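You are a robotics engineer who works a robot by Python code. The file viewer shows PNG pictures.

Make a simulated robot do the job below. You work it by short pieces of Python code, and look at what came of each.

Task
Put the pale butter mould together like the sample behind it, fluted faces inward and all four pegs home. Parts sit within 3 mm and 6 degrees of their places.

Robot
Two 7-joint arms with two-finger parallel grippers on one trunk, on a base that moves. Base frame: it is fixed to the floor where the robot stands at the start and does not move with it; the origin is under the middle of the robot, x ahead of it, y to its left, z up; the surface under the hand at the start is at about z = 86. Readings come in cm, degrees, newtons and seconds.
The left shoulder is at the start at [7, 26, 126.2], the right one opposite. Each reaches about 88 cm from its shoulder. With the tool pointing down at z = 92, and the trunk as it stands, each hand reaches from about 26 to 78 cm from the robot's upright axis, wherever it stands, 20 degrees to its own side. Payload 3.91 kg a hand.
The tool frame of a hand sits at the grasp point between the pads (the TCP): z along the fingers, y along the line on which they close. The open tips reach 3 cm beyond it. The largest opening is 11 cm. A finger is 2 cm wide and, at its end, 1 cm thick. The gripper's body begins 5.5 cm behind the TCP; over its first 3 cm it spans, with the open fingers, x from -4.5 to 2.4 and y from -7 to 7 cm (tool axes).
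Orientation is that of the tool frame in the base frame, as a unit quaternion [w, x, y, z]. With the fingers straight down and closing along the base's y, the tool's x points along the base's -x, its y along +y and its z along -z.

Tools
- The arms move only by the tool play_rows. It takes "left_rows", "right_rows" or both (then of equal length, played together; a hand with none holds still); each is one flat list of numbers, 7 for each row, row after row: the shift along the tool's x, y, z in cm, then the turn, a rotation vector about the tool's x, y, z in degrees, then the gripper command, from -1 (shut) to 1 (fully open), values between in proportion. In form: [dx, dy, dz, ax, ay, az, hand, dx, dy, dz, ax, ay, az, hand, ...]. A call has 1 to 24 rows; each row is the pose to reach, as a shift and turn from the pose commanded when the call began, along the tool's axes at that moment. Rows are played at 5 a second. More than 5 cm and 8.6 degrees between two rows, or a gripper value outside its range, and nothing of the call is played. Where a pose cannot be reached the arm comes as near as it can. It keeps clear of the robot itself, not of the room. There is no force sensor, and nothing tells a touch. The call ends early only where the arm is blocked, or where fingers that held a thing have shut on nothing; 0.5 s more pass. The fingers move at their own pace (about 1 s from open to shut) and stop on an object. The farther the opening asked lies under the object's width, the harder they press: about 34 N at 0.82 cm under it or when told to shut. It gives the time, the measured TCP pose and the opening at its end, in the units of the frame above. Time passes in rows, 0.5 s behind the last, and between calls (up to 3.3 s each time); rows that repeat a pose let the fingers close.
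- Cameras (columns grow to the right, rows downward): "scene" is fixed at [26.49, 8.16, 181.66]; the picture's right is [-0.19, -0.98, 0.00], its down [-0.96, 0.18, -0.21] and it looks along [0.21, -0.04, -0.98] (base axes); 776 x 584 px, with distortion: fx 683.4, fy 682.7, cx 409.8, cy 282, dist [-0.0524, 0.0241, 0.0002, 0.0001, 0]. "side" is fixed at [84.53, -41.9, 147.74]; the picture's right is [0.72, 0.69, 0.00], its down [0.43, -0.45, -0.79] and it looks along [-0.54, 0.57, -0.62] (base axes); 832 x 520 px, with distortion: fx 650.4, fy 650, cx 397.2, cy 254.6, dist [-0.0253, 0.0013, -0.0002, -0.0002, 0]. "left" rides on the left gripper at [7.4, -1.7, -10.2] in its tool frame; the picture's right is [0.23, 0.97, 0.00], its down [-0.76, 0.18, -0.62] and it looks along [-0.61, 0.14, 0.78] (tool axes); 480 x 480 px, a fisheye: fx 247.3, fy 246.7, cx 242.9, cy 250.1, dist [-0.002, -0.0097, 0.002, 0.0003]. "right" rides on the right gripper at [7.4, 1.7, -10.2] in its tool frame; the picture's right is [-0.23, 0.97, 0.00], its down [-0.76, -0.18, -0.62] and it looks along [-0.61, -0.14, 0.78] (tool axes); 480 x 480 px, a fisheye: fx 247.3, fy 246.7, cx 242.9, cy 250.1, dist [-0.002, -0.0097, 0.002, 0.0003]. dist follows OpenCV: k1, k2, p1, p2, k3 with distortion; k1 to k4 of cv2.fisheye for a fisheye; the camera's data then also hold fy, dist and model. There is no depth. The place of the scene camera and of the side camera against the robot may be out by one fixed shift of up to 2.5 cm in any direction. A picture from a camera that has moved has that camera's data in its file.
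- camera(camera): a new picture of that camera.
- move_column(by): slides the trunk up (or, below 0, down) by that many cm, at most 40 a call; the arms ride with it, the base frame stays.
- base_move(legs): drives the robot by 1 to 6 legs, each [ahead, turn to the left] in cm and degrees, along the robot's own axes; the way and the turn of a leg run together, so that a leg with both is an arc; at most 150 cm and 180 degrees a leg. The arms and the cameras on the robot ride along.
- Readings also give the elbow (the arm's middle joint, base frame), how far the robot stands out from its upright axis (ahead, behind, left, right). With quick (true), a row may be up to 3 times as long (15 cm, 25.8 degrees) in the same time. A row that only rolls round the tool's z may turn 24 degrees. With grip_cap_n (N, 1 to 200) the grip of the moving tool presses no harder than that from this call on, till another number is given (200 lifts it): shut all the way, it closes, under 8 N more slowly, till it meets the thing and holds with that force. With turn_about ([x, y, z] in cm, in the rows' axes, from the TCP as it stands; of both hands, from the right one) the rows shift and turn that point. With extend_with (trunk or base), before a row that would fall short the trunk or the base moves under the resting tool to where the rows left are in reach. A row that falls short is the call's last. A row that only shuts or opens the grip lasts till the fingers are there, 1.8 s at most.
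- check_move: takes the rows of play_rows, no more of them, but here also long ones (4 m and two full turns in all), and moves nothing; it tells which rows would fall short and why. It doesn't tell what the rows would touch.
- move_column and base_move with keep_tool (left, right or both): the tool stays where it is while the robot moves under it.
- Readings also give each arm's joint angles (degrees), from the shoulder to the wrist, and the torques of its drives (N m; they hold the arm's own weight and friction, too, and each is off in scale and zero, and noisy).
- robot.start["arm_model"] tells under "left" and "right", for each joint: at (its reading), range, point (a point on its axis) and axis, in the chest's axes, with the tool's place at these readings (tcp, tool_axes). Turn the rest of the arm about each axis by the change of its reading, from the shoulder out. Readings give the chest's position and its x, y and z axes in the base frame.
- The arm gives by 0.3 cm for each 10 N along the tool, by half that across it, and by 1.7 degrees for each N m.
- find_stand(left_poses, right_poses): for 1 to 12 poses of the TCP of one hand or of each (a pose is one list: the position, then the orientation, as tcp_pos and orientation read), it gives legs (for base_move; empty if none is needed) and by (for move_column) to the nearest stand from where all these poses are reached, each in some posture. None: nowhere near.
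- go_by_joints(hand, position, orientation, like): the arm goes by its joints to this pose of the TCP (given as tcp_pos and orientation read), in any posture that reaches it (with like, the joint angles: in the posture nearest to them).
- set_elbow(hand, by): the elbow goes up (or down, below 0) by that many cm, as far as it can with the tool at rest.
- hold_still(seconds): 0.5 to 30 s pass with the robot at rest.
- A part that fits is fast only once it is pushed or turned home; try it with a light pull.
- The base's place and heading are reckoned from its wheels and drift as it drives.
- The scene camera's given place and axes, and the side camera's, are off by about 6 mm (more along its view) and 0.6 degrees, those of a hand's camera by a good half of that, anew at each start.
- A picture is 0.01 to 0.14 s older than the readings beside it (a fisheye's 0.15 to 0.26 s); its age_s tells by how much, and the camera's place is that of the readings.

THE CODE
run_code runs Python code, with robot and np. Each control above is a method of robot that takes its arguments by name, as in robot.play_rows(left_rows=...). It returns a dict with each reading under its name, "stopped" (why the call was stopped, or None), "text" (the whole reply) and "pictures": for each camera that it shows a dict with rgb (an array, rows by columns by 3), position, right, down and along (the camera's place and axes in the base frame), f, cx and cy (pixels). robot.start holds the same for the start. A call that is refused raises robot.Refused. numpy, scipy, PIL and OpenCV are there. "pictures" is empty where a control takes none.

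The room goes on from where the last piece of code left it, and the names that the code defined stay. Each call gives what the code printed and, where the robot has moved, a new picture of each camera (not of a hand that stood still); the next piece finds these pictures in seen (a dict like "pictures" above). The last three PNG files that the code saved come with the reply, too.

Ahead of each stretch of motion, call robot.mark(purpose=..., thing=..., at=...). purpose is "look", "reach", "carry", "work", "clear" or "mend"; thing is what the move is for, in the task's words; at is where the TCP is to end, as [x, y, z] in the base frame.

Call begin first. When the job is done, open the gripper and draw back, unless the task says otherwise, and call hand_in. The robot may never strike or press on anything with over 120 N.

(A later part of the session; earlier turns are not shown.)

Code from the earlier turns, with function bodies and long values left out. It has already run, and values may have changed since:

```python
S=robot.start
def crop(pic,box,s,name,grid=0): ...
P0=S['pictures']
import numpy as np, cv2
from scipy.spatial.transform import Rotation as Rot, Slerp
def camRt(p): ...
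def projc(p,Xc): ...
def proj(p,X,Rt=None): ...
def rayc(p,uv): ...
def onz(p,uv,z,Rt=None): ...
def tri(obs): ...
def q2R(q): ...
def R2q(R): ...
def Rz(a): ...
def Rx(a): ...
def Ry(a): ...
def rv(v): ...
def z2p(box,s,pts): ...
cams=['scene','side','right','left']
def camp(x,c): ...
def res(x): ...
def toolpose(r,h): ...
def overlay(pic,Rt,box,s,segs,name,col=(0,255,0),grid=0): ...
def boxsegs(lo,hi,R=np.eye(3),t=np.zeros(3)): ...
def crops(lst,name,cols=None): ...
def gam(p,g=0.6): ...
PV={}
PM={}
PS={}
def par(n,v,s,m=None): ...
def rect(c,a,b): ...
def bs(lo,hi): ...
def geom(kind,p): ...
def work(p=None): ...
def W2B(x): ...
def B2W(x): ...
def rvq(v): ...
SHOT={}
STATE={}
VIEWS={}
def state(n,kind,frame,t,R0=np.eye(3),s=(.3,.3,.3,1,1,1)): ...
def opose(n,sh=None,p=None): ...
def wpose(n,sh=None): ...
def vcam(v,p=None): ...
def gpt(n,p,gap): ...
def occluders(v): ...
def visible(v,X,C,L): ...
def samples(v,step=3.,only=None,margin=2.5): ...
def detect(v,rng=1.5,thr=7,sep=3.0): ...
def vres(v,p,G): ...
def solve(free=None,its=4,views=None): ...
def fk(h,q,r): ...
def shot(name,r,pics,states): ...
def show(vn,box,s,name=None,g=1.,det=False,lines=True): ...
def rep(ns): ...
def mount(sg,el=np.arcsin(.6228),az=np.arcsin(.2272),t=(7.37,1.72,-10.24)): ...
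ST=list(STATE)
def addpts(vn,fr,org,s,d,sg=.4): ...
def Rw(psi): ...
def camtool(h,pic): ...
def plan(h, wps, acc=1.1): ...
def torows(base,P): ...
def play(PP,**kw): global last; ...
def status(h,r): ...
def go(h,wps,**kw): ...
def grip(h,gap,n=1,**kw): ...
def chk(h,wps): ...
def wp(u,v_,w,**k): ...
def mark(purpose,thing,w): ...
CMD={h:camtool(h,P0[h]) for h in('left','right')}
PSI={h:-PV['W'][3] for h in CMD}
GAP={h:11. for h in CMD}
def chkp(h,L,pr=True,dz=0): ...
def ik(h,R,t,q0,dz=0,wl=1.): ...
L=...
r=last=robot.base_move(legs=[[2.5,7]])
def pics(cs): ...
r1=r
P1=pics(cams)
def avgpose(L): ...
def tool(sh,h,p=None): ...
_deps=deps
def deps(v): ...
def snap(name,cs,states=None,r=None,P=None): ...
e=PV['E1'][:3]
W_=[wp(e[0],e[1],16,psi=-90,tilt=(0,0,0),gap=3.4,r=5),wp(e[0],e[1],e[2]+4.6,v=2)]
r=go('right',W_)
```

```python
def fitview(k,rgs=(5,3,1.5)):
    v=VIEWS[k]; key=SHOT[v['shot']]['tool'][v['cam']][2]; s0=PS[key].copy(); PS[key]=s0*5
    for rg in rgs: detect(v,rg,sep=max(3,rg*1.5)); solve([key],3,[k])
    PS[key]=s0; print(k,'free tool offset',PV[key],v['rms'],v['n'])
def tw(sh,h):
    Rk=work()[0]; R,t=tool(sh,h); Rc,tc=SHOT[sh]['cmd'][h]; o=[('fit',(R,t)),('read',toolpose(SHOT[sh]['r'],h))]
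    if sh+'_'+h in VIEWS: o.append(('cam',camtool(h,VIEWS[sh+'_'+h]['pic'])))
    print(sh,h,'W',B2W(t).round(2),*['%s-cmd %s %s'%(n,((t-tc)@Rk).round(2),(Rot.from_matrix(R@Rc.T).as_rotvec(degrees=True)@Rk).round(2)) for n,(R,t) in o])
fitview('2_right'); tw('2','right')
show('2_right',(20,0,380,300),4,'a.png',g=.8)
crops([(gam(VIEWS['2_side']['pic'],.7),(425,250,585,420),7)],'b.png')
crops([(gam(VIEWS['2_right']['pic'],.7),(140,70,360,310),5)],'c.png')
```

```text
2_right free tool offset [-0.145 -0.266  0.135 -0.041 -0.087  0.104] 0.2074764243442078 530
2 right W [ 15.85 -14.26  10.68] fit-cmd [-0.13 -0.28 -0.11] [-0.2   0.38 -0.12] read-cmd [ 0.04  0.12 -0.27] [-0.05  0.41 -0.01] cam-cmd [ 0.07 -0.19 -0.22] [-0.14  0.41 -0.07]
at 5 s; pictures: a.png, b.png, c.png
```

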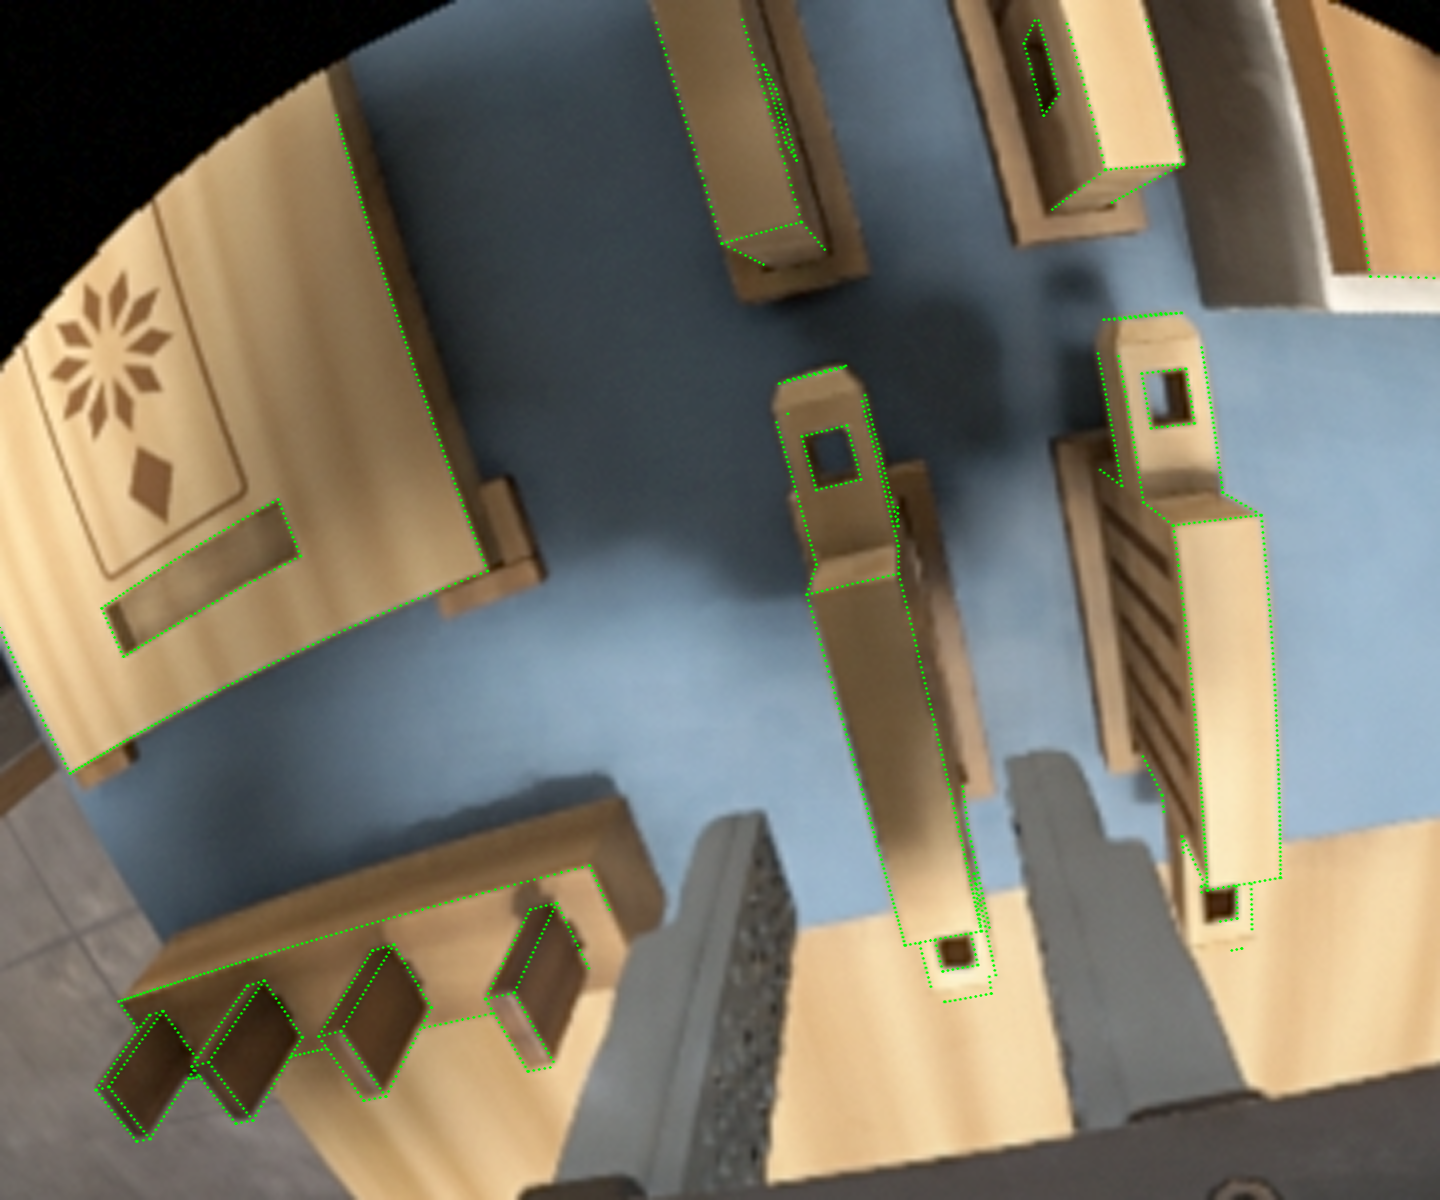

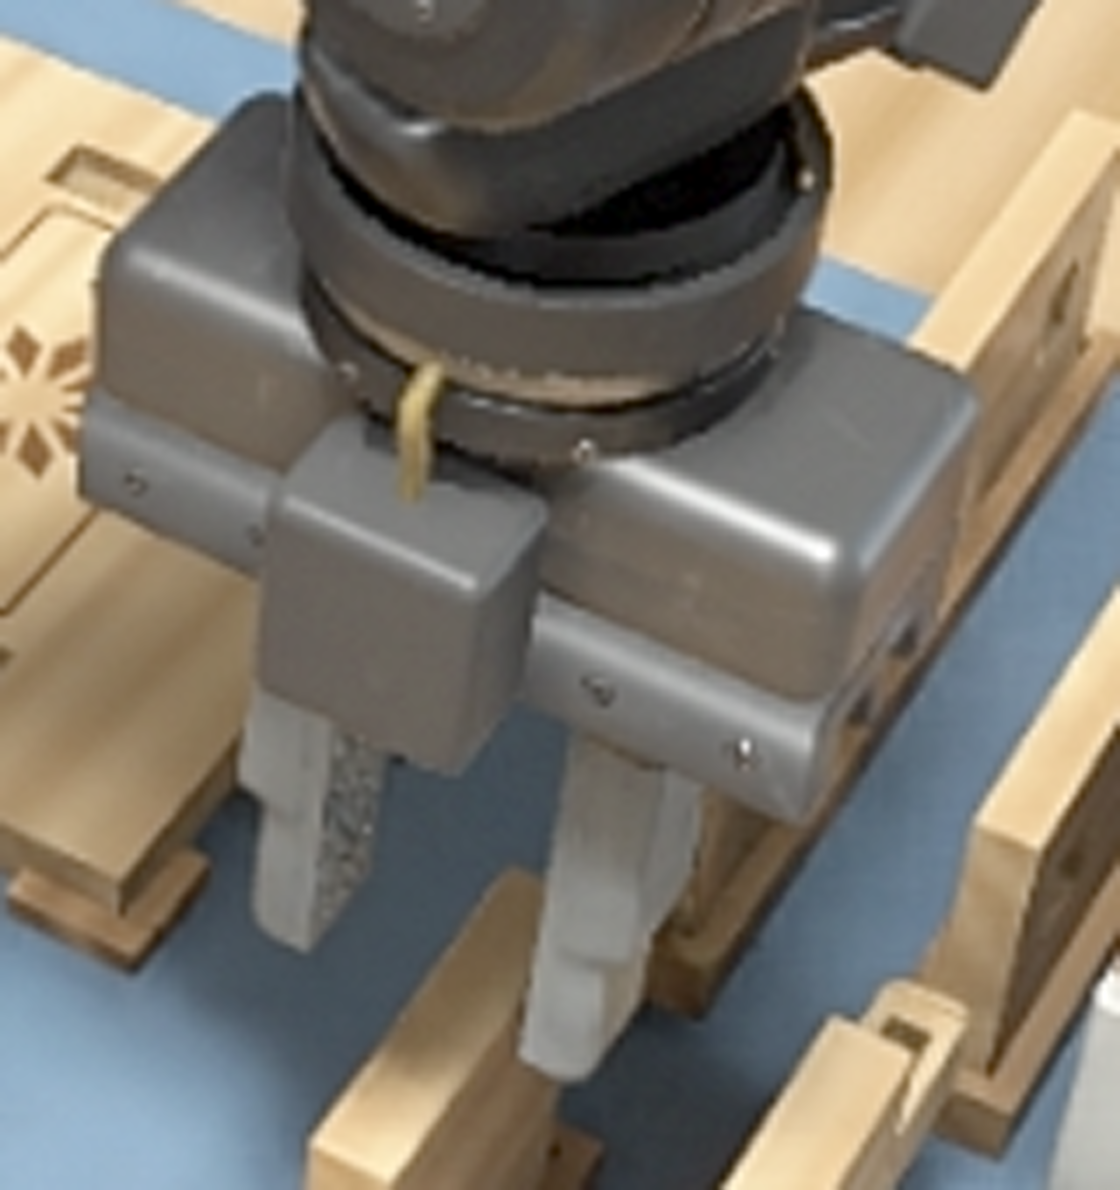

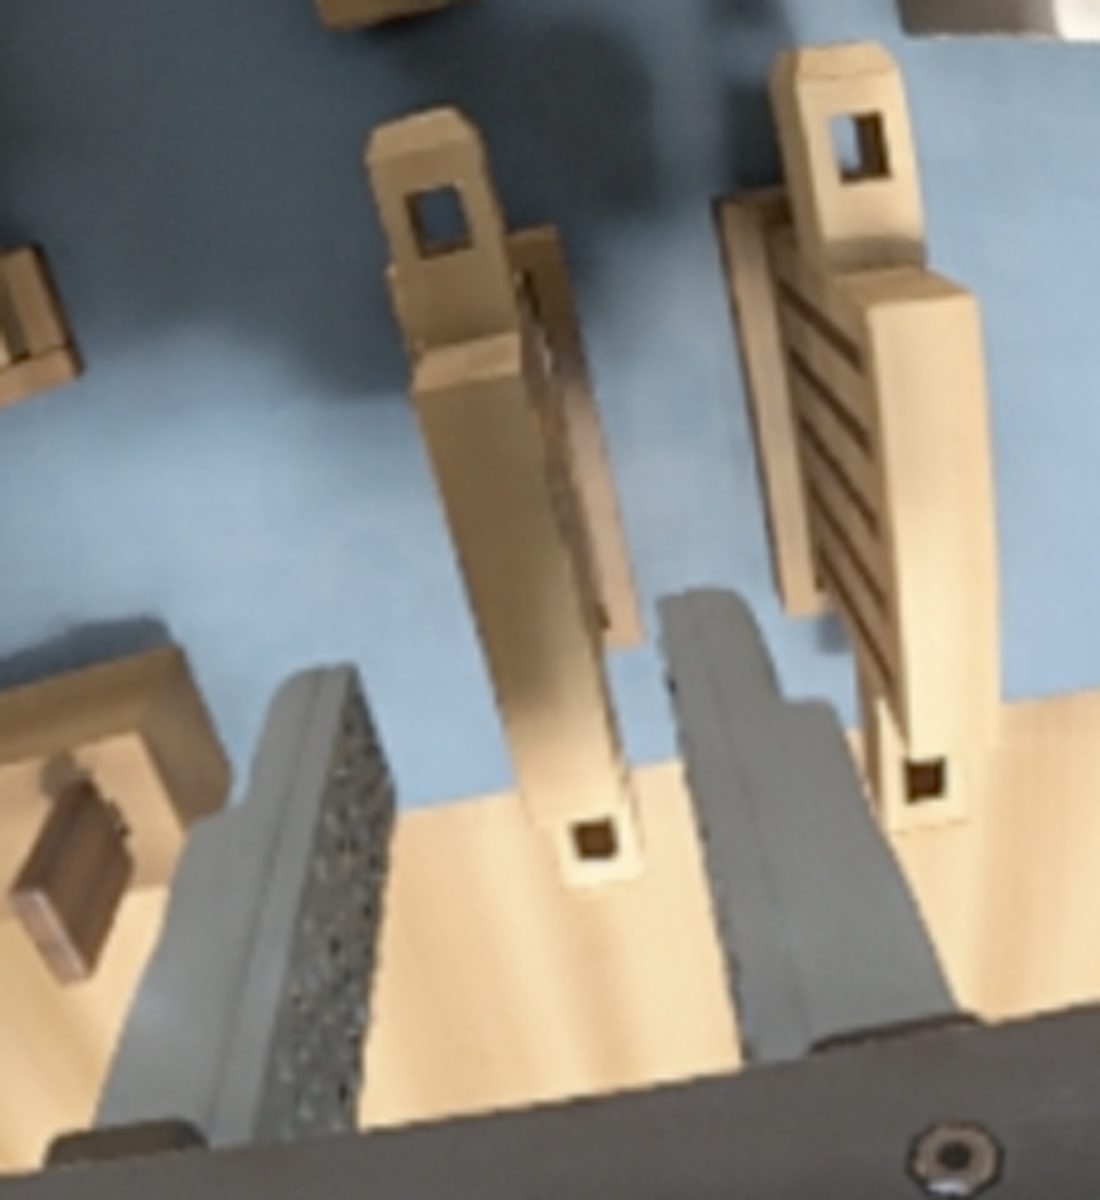

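```python
TSIG=[.08,.08,.08,.12,.12,.12]
for k in PV:
    if k.startswith('t_'): PS[k]=np.array(TSIG)
addpts('2_right','right',(140,70),5,[(('tip',1,-1),(356,662)),(('tip',-1,-1),(398,785)),(('tip',1,1),(655,596))])
addpts('2_side','right',(425,250),7,[(('s1',-1,-1),(136,485)),(('s2',-1,1),(598,689)),(('s1',-1,1),(742,752)),(('r0',-1,1),(802,824)),(('r0',-1,-1),(79,492)),(('tip',-1,-1),(308,953)),(('tip',-1,1),(519,1054))],.5)
PV['dE'][6]=PM['dE'][6]=5.98
for i in range(2):
    for k in VIEWS:
        if k not in('2_side','2_scene'): detect(VIEWS[k],1.3)
    solve(its=2)
rep(['W','odo','c_right','c_left','arm_left','arm_right','gapo','dG','dB','dE','dS','dP','E1','E2','S1','S2'])
print({k:round(v.get('rms',0),2) for k,v in VIEWS.items()}); tw('1','right'); tw('2','right')
G={q:geom(q,PV)[0] for q in 'BESPR'}
for k in('2_right','2_side'): print(vres(VIEWS[k],PV,G)[-2*len(VIEWS[k]['pts']):].round(1))
for s in '012':
    R,t,_=fk('right',SHOT[s]['r']['right_joint angles'],SHOT[s]['r']); Rt,tt=tool(s,'right'); print(s,t-tt,Rot.from_matrix(R@Rt.T).as_rotvec(degrees=True))
crops([(gam(VIEWS['2_right']['pic'],1),(15,105,145,205),9)],'a.png')
crops([(P0['side'],(370,260,485,360),10)],'b.png')
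```

```text
W [43.815  6.615 89.055  9.917] +- [0.06 0.06 0.08 0.09]
odo [-0.023 -0.035  0.086] +- [0.07 0.09 0.08]
c_right [ 0.048  0.351 -0.055 -0.406 -0.239  0.325] +- [0.07 0.07 0.06 0.02 0.01 0.06]
c_left [-0.135  0.016  0.098 -0.303  0.382  0.388] +- [0.08 0.08 0.06 0.02 0.02 0.06]
arm_left [-0.057 -0.042 -0.005 -0.035  0.037  0.017] +- [0.06 0.06 0.06 0.08 0.08 0.08]
arm_right [ 0.     0.    -0.    -0.022  0.008  0.035] +- [0.   0.   0.   0.07 0.07 0.08]
gapo 0.074 +- [0.01]
dG [ 0.931  2.969  2.307 -6.414  4.596  2.524  2.244  5.526 -5.573 -7.446] +- [0.01 0.05 0.02 0.05 0.02 0.01 0.02 0.02 0.05 0.05]
dB [7.782 9.594 3.379 6.694 0.764] +- [0.01 0.01 0.01 0.01 0.  ]
dE [0.688 3.254 7.1   1.971 3.718 6.402 5.98  0.175 4.985 0.37  0.471] +- [0.   0.01 0.3  0.01 0.01 0.01 0.3  0.01 0.01 0.   0.01]
dS [0.577 9.178 6.528 6.699 0.777 2.794 0.905] +- [0.   0.01 0.02 0.02 0.02 0.03 0.02]
dP [0.354 1.029 3.306 0.28  0.28  2.5  ] +- [0.01 0.01 0.03 0.1  0.1  0.5 ]
E1 [ 15.982 -13.981   6.19    0.033   0.003   0.045] +- [0.02 0.02 0.02 0.07 0.13 0.06]
E2 [ 21.472 -13.971   6.185   0.015  -0.143   0.062] +- [0.03 0.02 0.02 0.07 0.13 0.06]
S1 [15.971  3.988  5.499 -0.002 -0.021  0.077] +- [0.02 0.02 0.02 0.07 0.2  0.05]
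S2 [21.466  3.999  5.515  0.009 -0.045  0.049] +- [0.03 0.02 0.02 0.07 0.19 0.06]
{'0_scene': 0.1, '0_right': 0.12, '0_left': 0.16, '0_side': 0.1, '1_left': 0.13, '1_right': 0.16, '2_right': 0.15, '2_side': 0.15, '2_scene': 0}
1 right W [ -7.07 -16.4   31.65] fit-cmd [ 0.08  0.1  -0.1 ] [-0.05  0.    0.13] read-cmd [0.03 0.03 0.03] [ 0.    0.09 -0.  ] cam-cmd [-0.03 -0.03 -0.03] [-0.   -0.09  0.  ]
2 right W [ 15.86 -14.26  10.66] fit-cmd [-0.03 -0.15 -0.15] [-0.13  0.42 -0.05] read-cmd [ 0.04  0.12 -0.27] [-0.05  0.41 -0.01] cam-cmd [ 0.07 -0.19 -0.22] [-0.14  0.41 -0.07]
[-0.3 -0.8  0.3  2.   0.   1.2]
[-0.6 -2.3  0.3 -0.1  0.4  0.6  0.1  0.4 -0.8 -0.   0.6 -1.1  0.6  0. ]
0 [ 0.062  0.111 -0.103] [ 0.074  0.021 -0.097]
1 [ 0.002  0.008 -0.031] [ 0.001  0.074 -0.235]
2 [ 0.203  0.023 -0.143] [-0.025 -0.003 -0.116]
at 5 s; pictures: a.png, b.png
```

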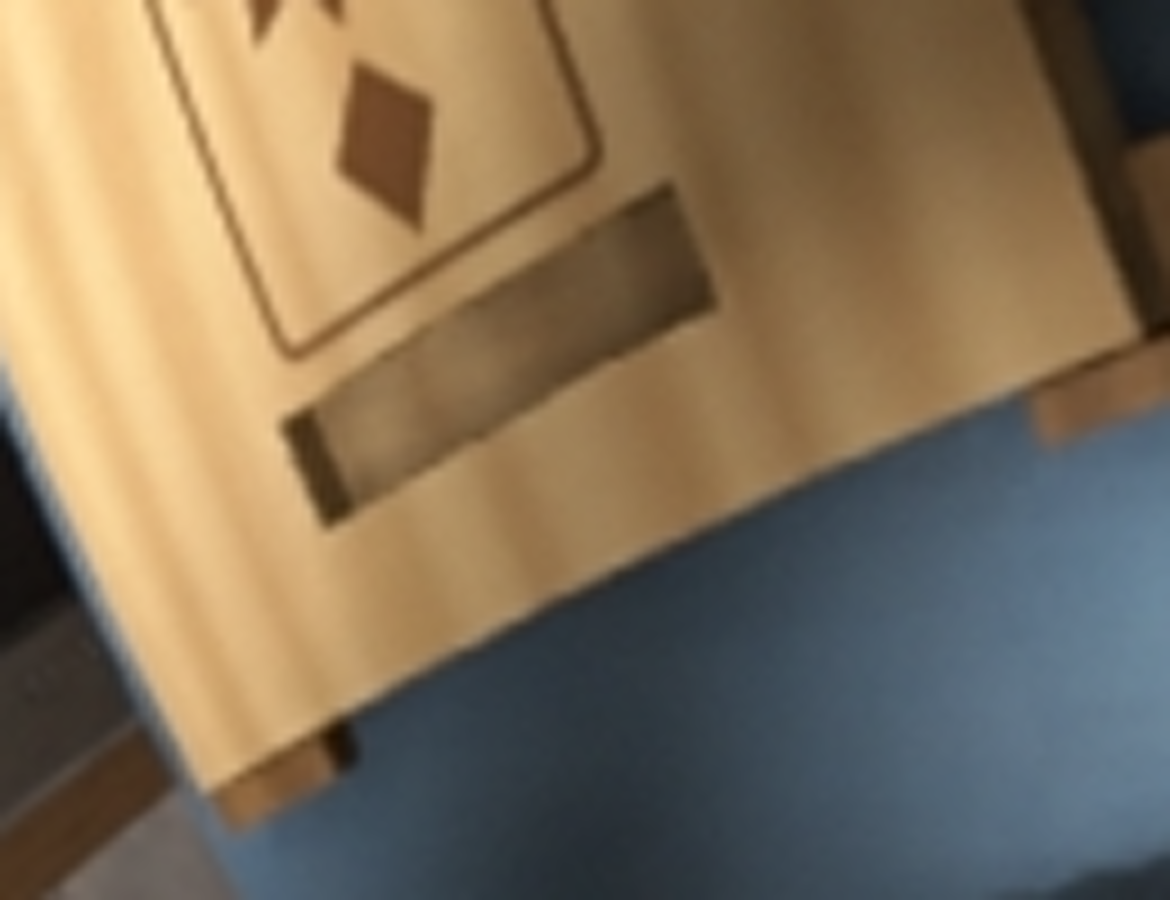

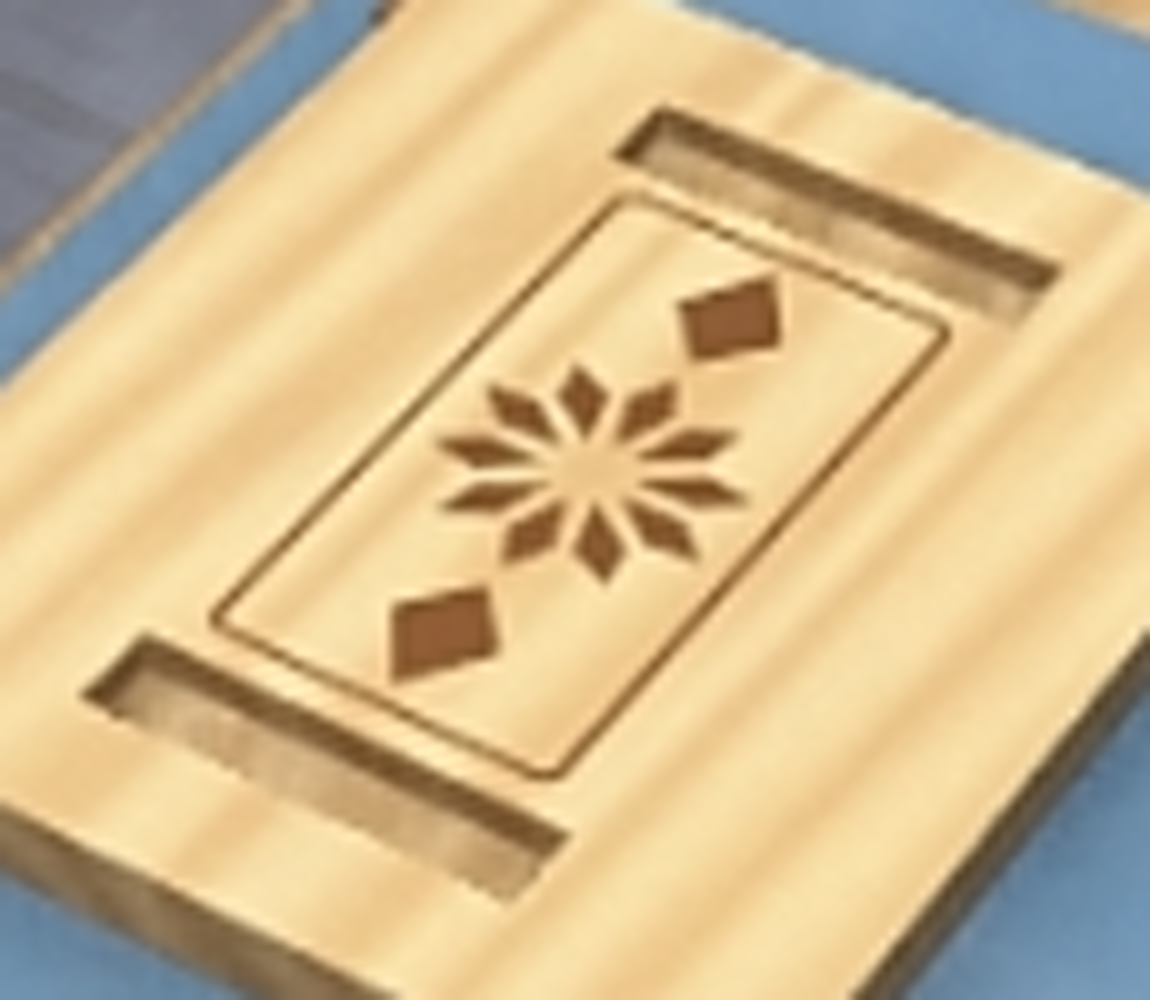

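```python
PV['dE'][2]=PM['dE'][2]=7.24; PS['dE'][2]=.05
def err(sh,h):
    Rk=work()[0]; R,t=tool(sh,h); Rc,tc=SHOT[sh]['cmd'][h]
    return (t-tc)@Rk,Rot.from_matrix(R@Rc.T).as_rotvec(degrees=True)@Rk
dt,dr=err('2','right'); e=PV['E1'][:3]
tg=np.array([e[0],e[1],6.0])
r=go('right',[wp(*(tg-dt),tilt=-dr+[0,0,.04],gap=2.8,v=1.5)])
snap('3',['right']); fitview('3_right',(3,1.5)); tw('3','right')
```

```text
right t=6.5 cmdW [ 16.01 -13.83   6.15] read-cmd [ 0.07  0.01 -0.08] [-0.13  0.42  0.13] gap 2.80
   q [99.4, 8.1, -120.1, 78.3, -63.5, 14.5, -112.1] tau [20.09, 2.27, 7.5, -1.65, -0.21, -0.02, -0.02] chest [2.67, 0.06, 126.1]
3_right free tool offset [-0.054 -0.02   0.006 -0.094 -0.016 -0.119] 0.21011240272594303 578
3 right W [ 16.   -13.88   6.06] fit-cmd [-0.01 -0.05 -0.09] [-0.22  0.3   0.35] read-cmd [ 0.07  0.01 -0.08] [-0.13  0.42  0.13] cam-cmd [ 0.03 -0.08 -0.1 ] [-0.23  0.36  0.26]
at 7 s; pictures: scene, right, side
```

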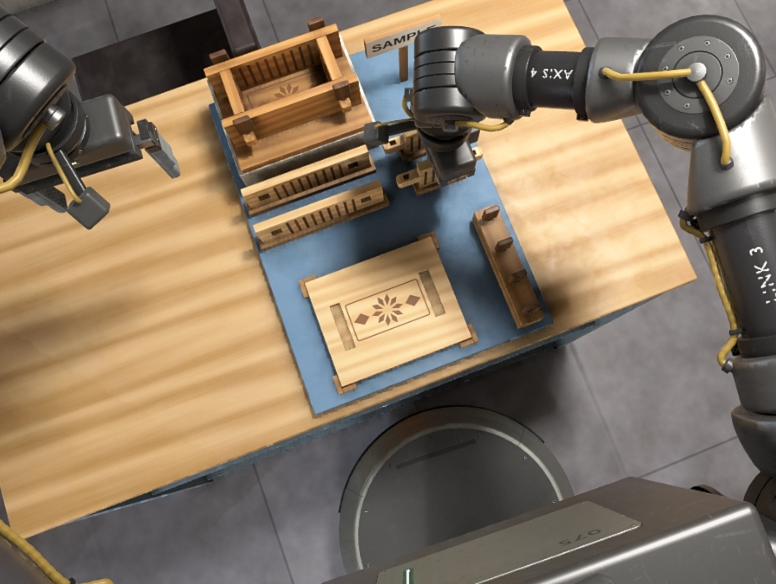

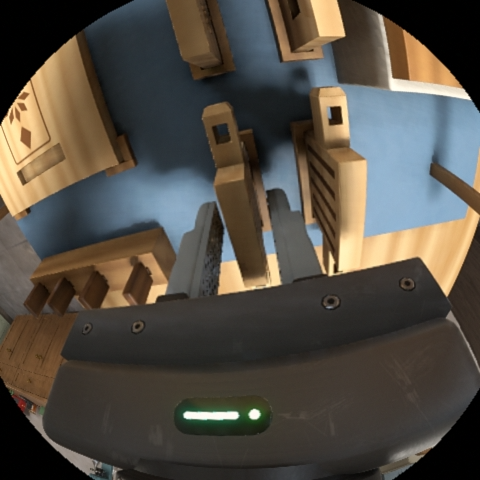

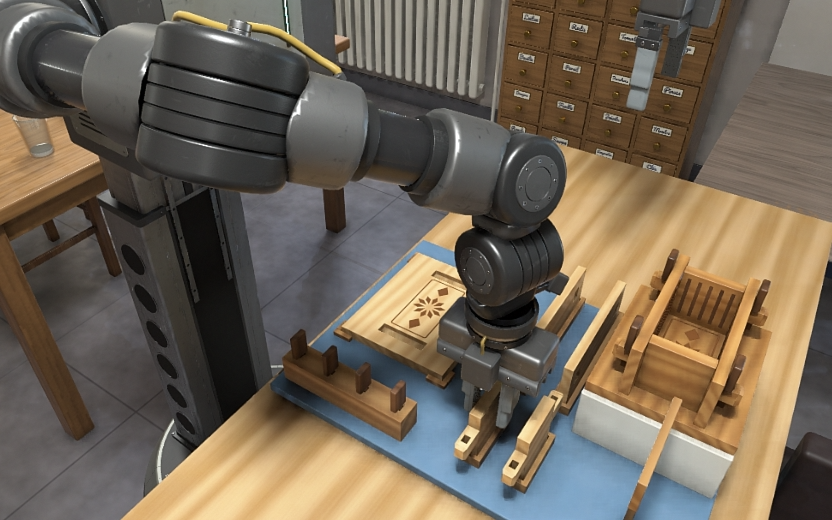

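```python
r=grip('right',0,grip_cap_n=30)
def held(name,src,h,sh,s=(.15,.15,.15,.5,1,.5)):
    R,t=tool(sh,h); Ro,to=opose(src,sh); Rr=R.T@Ro; state(name,STATE[src][0],h,R.T@(to-t),np.round(Rr),s)
    PV[name][3:]=Rot.from_matrix(Rr@np.round(Rr).T).as_rotvec(degrees=True); PM[name][4]=PV[name][4]; PM[name][1]=0
    ST[ST.index(src)]=name
held('E1h','E1','right','3')
snap('4',['right'])
assert 0.9<r['right_finger_gap']<1.6
c=B2W(CMD['right'][1]); dt=np.array([0,-.08,-.08])
mark('carry','end board into the right groove',(0,-6.69,6.4))
r=go('right',[wp(c[0],c[1],8,v=1.2),wp(c[0],c[1],11.5,v=2.5,r=2.5),wp(0.1,-6.69+.08,11.5,psi=-180,r=2.5,v=3),wp(0.1,-6.69+.08,7.8,v=1.5)])
snap('5',['right','side','scene'])
print(PV['E1h'])
```

```text
right t=7.5 cmdW [ 16.01 -13.83   6.15] read-cmd [ 0.07  0.04 -0.09] [-0.13  0.42  0.13] gap 1.34
   q [99.3, 8.1, -120.1, 78.2, -63.5, 14.6, -112.1] tau [19.84, 1.01, 7.19, -1.65, -0.28, -0.02, 0.05] chest [2.66, 0.08, 126.1]
right t=10.4 cmdW [ 0.1  -6.61  7.8 ] read-cmd [ 3.59 -1.42  3.47] [-0.36 -0.17 19.17] gap 0.00
   q [104.3, 8.7, -108.9, 109.0, -69.8, 7.4, -12.8] tau [16.81, 3.46, 8.11, -1.02, -0.31, 0.07, 0.0] chest [2.46, 0.22, 126.3]
STOPPED time: 10.4
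left_tcp_pos: [57.35, 32.03, 119.61]
left_orientation: [0.0, -0.061, 0.998, 0.0]
left_finger_gap: 11.01
left_joint angles: [124.6, 22.4, -117.4, 80.1, -83.6, 33.4, 141.8]
left_joint torques: [21.5, -0.91, 5.53, -5.65, 0.12, 0.39, -0.2]
left_elbow: [35.14, 42.47, 145.53]
right_tcp_pos: [48.83, -0.66, 100.33]
right_orientation: [0.001, 0.968, 0.252, 0.005]
right_finger_gap: 0.0
right_joint angles: [104.3, 8.7, -108.9, 109.0, -69.8, 7.4, -12.8]
right_joint torques: [16.81, 3.46, 8.11, -1.02, -0.31, 0.07, 0.0]
right_elbow: [49.23, -23.15, 134.58]
right joints allow a turn about the tool's z of: [180.0, -160.0]
trunk travel left (down, up): [-77.3, 16.7]
robot x, y, heading: [2.74, 0.3, 7.0]
stands out: [63.6, 28.4, 46.1, 35.7]
chest position: [2.46, 0.22, 126.3]
chest axes: [[0.9926, 0.1217, -0.0001], [-0.1217, 0.9926, -0.0001], [0.0001, 0.0001, 1.0]]
stopped in row 13 (right hand): the held thing left the tool; the commanded pose is now the measured one
Traceback (most recent call last):
  File "code19", line 12, in <module>
    r=go('right',[wp(c[0],c[1],8,v=1.2),wp(c[0],c[1],11.5,v=2.5,r=2.5),wp(0.1,-6.69+.08,11.5,psi=-180,r=2.5,v=3),wp(0.1,-6.69+.08,7.8,v=1.5)])
RuntimeError: stopped
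at 10 s; pictures: scene, right, side
```

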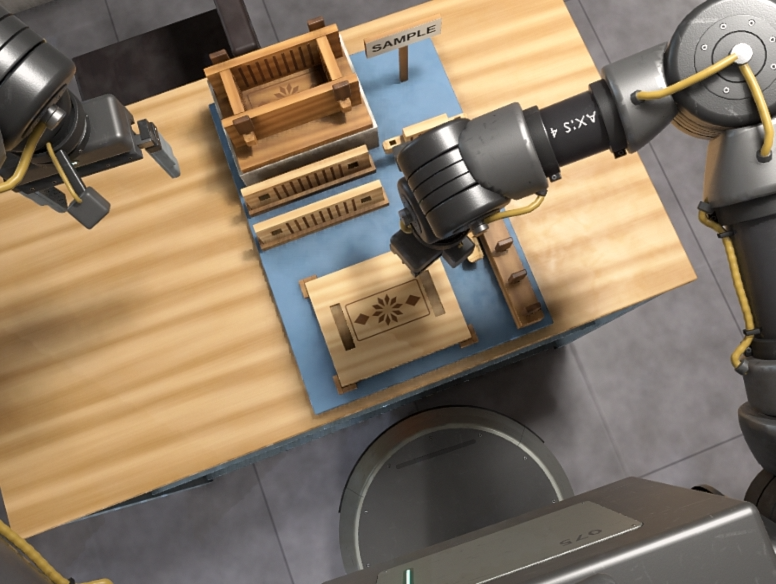

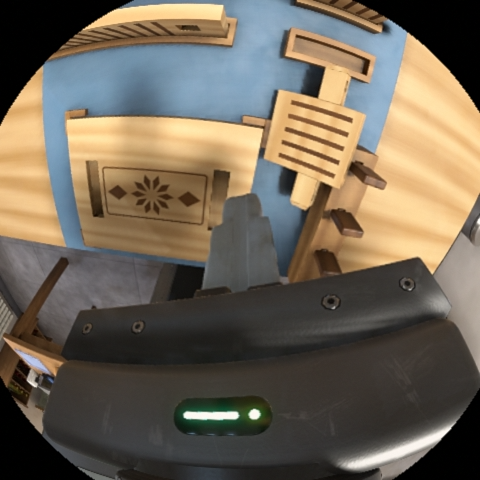

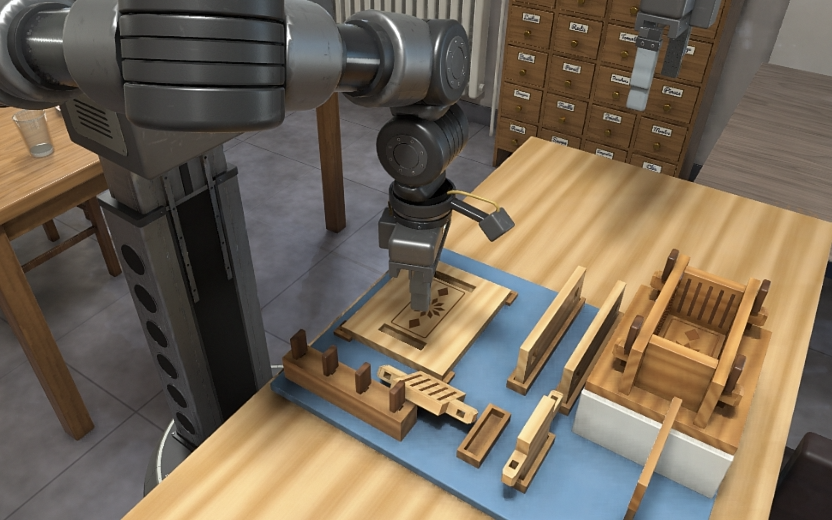

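```python
rs=last; P5=pics(cams)
CMD['right']=SHOT['4']['cmd']['right']; PSI['right']=-90; print(GAP)
P=plan('right',[wp(c[0],c[1],8,v=1.2),wp(c[0],c[1],11.5,v=2.5,r=2.5),wp(0.1,-6.69+.08,11.5,psi=-180,r=2.5,v=3),wp(0.1,-6.69+.08,7.8,v=1.5)])
print(np.c_[np.array(torows(CMD['right'],P)).reshape(-1,7),[B2W(p[1]) for p in P]])
CMD['right']=avgpose([toolpose(rs,'right'),camtool('right',P5['right'])]); PSI['right']=-180+19.2
crops([(gam(VIEWS['3_right']['pic'],.8),(150,80,330,310),4),(gam(VIEWS['4_right']['pic'],.8),(150,80,330,310),4)],'a.png')
crops([(gam(P5['right'],.9),(220,15,420,290),4)],'b.png')
crops([(gam(P5['side'],.9),(340,335,530,475),7)],'c.png')
print(SHOT['4']['r']['text'])
```

```text
{'left': 11.0, 'right': np.float64(0.0)}
[[  0.001   0.004  -0.529  -0.     -0.     -0.     -1.     16.008 -13.828   6.675]
 [  0.004   0.012  -1.699  -0.     -0.     -0.     -1.     16.008 -13.828   7.845]
 [  0.007   0.024  -3.275  -0.     -0.     -0.     -1.     16.008 -13.828   9.421]
 [  0.394  -0.803  -5.089  -0.     -0.      4.754  -1.     15.168 -13.446  11.23 ]
 [  1.024  -2.181  -5.367  -0.      0.     12.571  -1.     13.786 -12.819  11.499]
 [  1.655  -3.567  -5.376  -0.      0.     20.414  -1.     12.4   -12.19   11.5  ]
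 [  2.286  -4.952  -5.385  -0.     -0.     28.259  -1.     11.013 -11.561  11.5  ]
 [  2.918  -6.338  -5.393  -0.      0.     36.105  -1.      9.626 -10.932  11.5  ]
 [  3.549  -7.723  -5.402  -0.      0.     43.95   -1.      8.24  -10.303  11.5  ]
 [  4.181  -9.109  -5.411  -0.     -0.     51.795  -1.      6.853  -9.674  11.5  ]
 [  4.812 -10.495  -5.42   -0.      0.     59.64   -1.      5.466  -9.045  11.5  ]
 [  5.444 -11.88   -5.428  -0.      0.     67.485  -1.      4.08   -8.416  11.5  ]
 [  6.075 -13.266  -5.437  -0.      0.     75.33   -1.      2.693  -7.786  11.5  ]
 [  6.707 -14.655  -5.259  -0.      0.     83.185  -1.      1.305  -7.157  11.314]
 [  7.218 -15.793  -3.78   -0.      0.     89.572  -1.      0.176  -6.644   9.827]
 [  7.249 -15.88   -2.282  -0.      0.     90.     -1.      0.1    -6.61    8.329]
 [  7.248 -15.884  -1.753  -0.      0.     90.     -1.      0.1    -6.61    7.8  ]]
time: 7.5
left_tcp_pos: [57.34, 32.04, 119.62]
left_orientation: [0.0, -0.061, 0.998, 0.0]
left_finger_gap: 11.01
left_joint angles: [124.8, 22.3, -117.4, 79.9, -83.8, 33.5, 141.6]
left_joint torques: [21.66, -0.96, 5.52, -5.62, 0.15, 0.36, -0.21]
left_elbow: [34.97, 42.23, 145.57]
right_tcp_pos: [62.03, -4.2, 95.11]
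right_orientation: [0.0, 0.642, 0.767, 0.0]
right_finger_gap: 1.34
right_joint angles: [99.3, 8.1, -120.1, 78.2, -63.5, 14.6, -112.1]
right_joint torques: [19.84, 1.01, 7.19, -1.65, -0.28, -0.02, 0.05]
right_elbow: [50.22, -22.82, 130.69]
right joints allow a turn about the tool's z of: [290.0, -70.0]
trunk travel left (down, up): [-77.2, 16.8]
robot x, y, heading: [2.73, 0.3, 7.0]
stands out: [64.3, 28.4, 46.1, 36.6]
chest position: [2.66, 0.08, 126.1]
chest axes: [[0.9926, 0.1217, -0.0002], [-0.1217, 0.9926, -0.0001], [0.0001, 0.0001, 1.0]]
at 10 s; pictures: a.png, b.png, c.png
```

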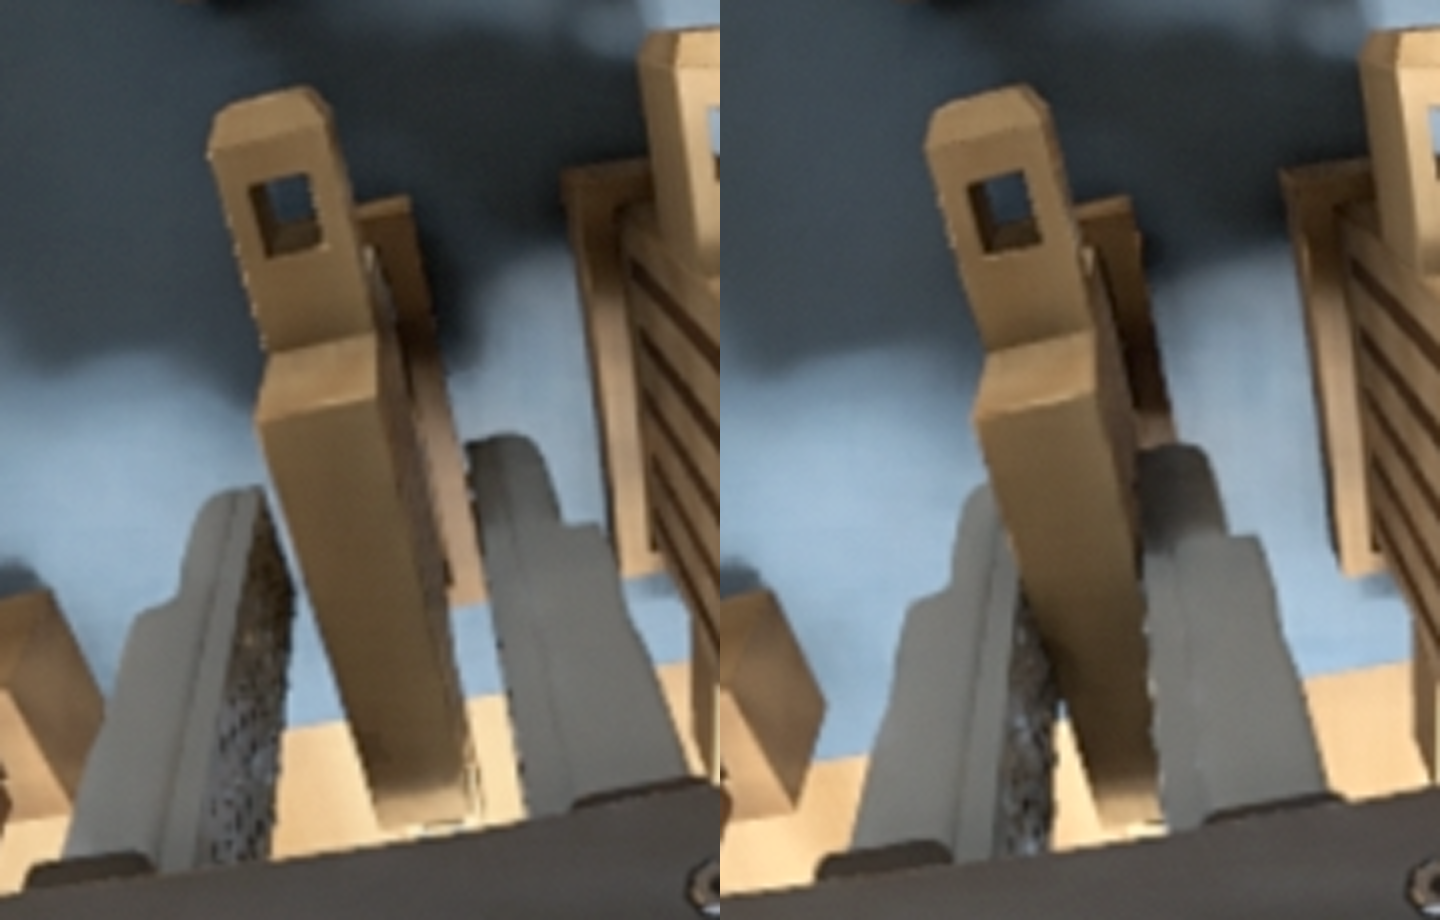

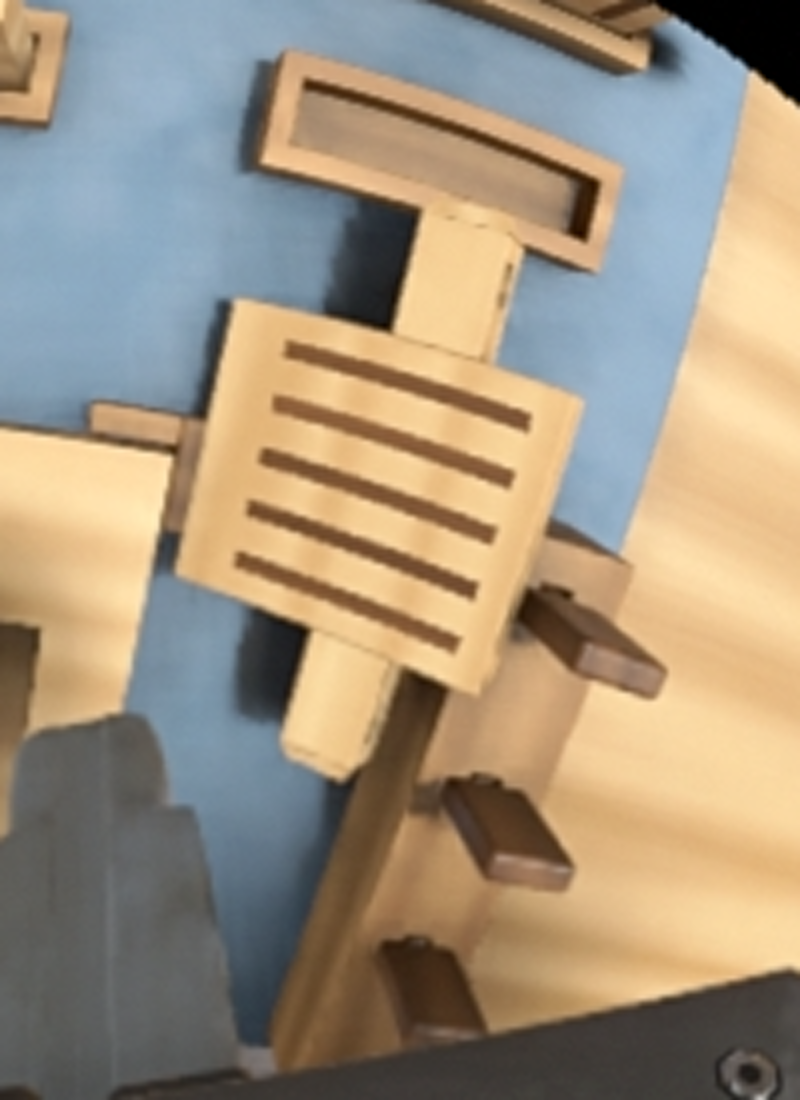

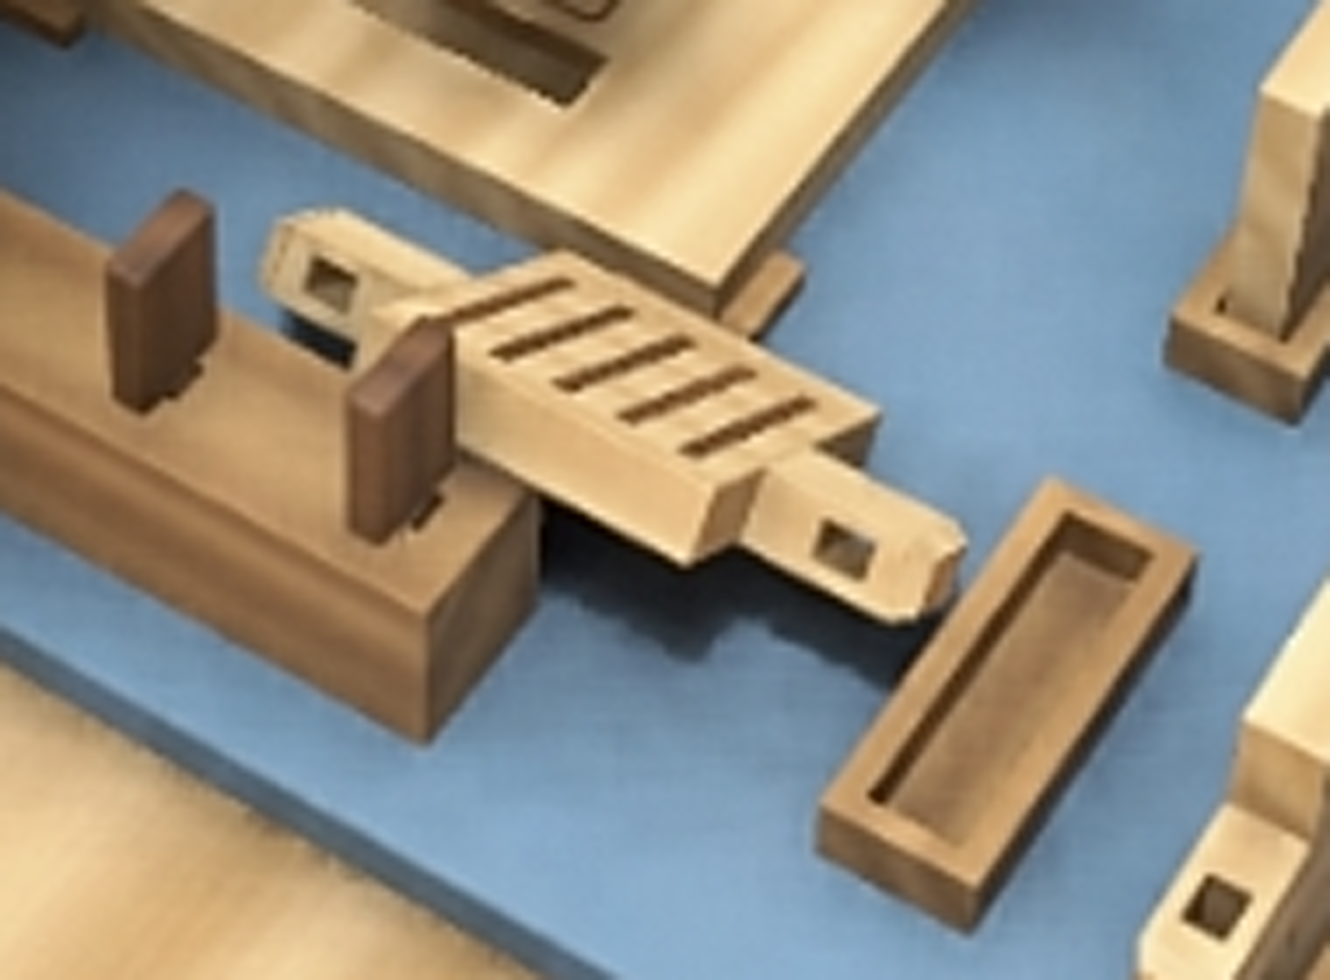

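```python
state('E1f','E','W',(8,-16.7,3.1),Rx(65)@Rz(-90),s=(2,2,2,15,15,15)); ST[ST.index('E1h')]='E1f'
snap('5',None,r=rs,P=P5)
def ep(sx,sy,z): return lambda p:(sx*p['dE'][0],sy*p['dE'][1],-z*p['dE'][2])
addpts('5_right','E1f',(220,15),4,[(ep(-1,1,1),(234,298)),(ep(-1,-1,1),(175,570)),(ep(-1,1,0),(565,389)),(ep(-1,-1,0),(470,690))],1)
addpts('5_side','E1f',(340,335),7,[(ep(-1,1,1),(882,410)),(ep(-1,-1,1),(562,251)),(ep(-1,1,0),(715,488)),(ep(1,1,0),(690,566))],.5)
V5=['5_'+c for c in cams]
solve(['E1f'],6,V5); print(wpose('E1f'))
VIEWS['5_right']['pts']=VIEWS['5_right']['pts'][:2]
fitview('5_right',(3,1.5))
for rg in (2,1.3,1.3):
    for k in V5: detect(VIEWS[k],rg)
    solve(['E1f','t_5_right'],3,V5)
rep(['E1f']); R,t=opose('E1f'); print(work()[0].T@R,B2W(t)); tw('5','right')
print({k:(round(VIEWS[k].get('rms',0),2),VIEWS[k].get('n')) for k in V5})
for sx in(-1,1):
    for sy in(-1,1):
        for z in(0,1): print(sx,sy,z,B2W(t+R@np.array(ep(sx,sy,z)(PV))))
show('5_right',(40,0,420,290),4,'a.png'); show('5_side',(270,240,600,510),4,'b.png');
```

```text
(array([  8.083, -16.279,   2.921]), array([ 55.345,   0.162, -90.329]))
5_right free tool offset [ 0.044 -0.056 -0.081  0.249 -0.465 -0.219] 0.9431549714195704 128
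E1f [  8.146 -16.366   3.033  -9.347   0.196  -0.179] +- [0.01 0.01 0.02 0.15 0.12 0.09]
[[-0.005  1.    -0.001]
 [-0.564 -0.003 -0.826]
 [-0.826 -0.003  0.564]] [  8.146 -16.366   3.033]
5 right W [ 3.49 -8.36 11.21] fit-cmd [-0.14 -0.19 -0.14] [0.02 0.02 0.32] read-cmd [ 0.06  0.14 -0.08] [-0.07  0.02 -0.03] cam-cmd [-0.06 -0.14  0.08] [ 0.07 -0.02  0.03]
{'5_scene': (0, None), '5_side': (0.12, 1007), '5_right': (0.69, 149), '5_left': (1.14, 204)}
-1 -1 0 [  4.895 -15.967   3.612]
-1 -1 1 [ 4.902 -9.989 -0.473]
-1 1 0 [ 11.403 -15.989   3.591]
-1 1 1 [ 11.41  -10.011  -0.494]
1 -1 0 [  4.889 -16.743   2.476]
1 -1 1 [  4.896 -10.766  -1.609]
1 1 0 [ 11.397 -16.765   2.455]
1 1 1 [ 11.404 -10.788  -1.63 ]
at 10 s; pictures: a.png, b.png
```

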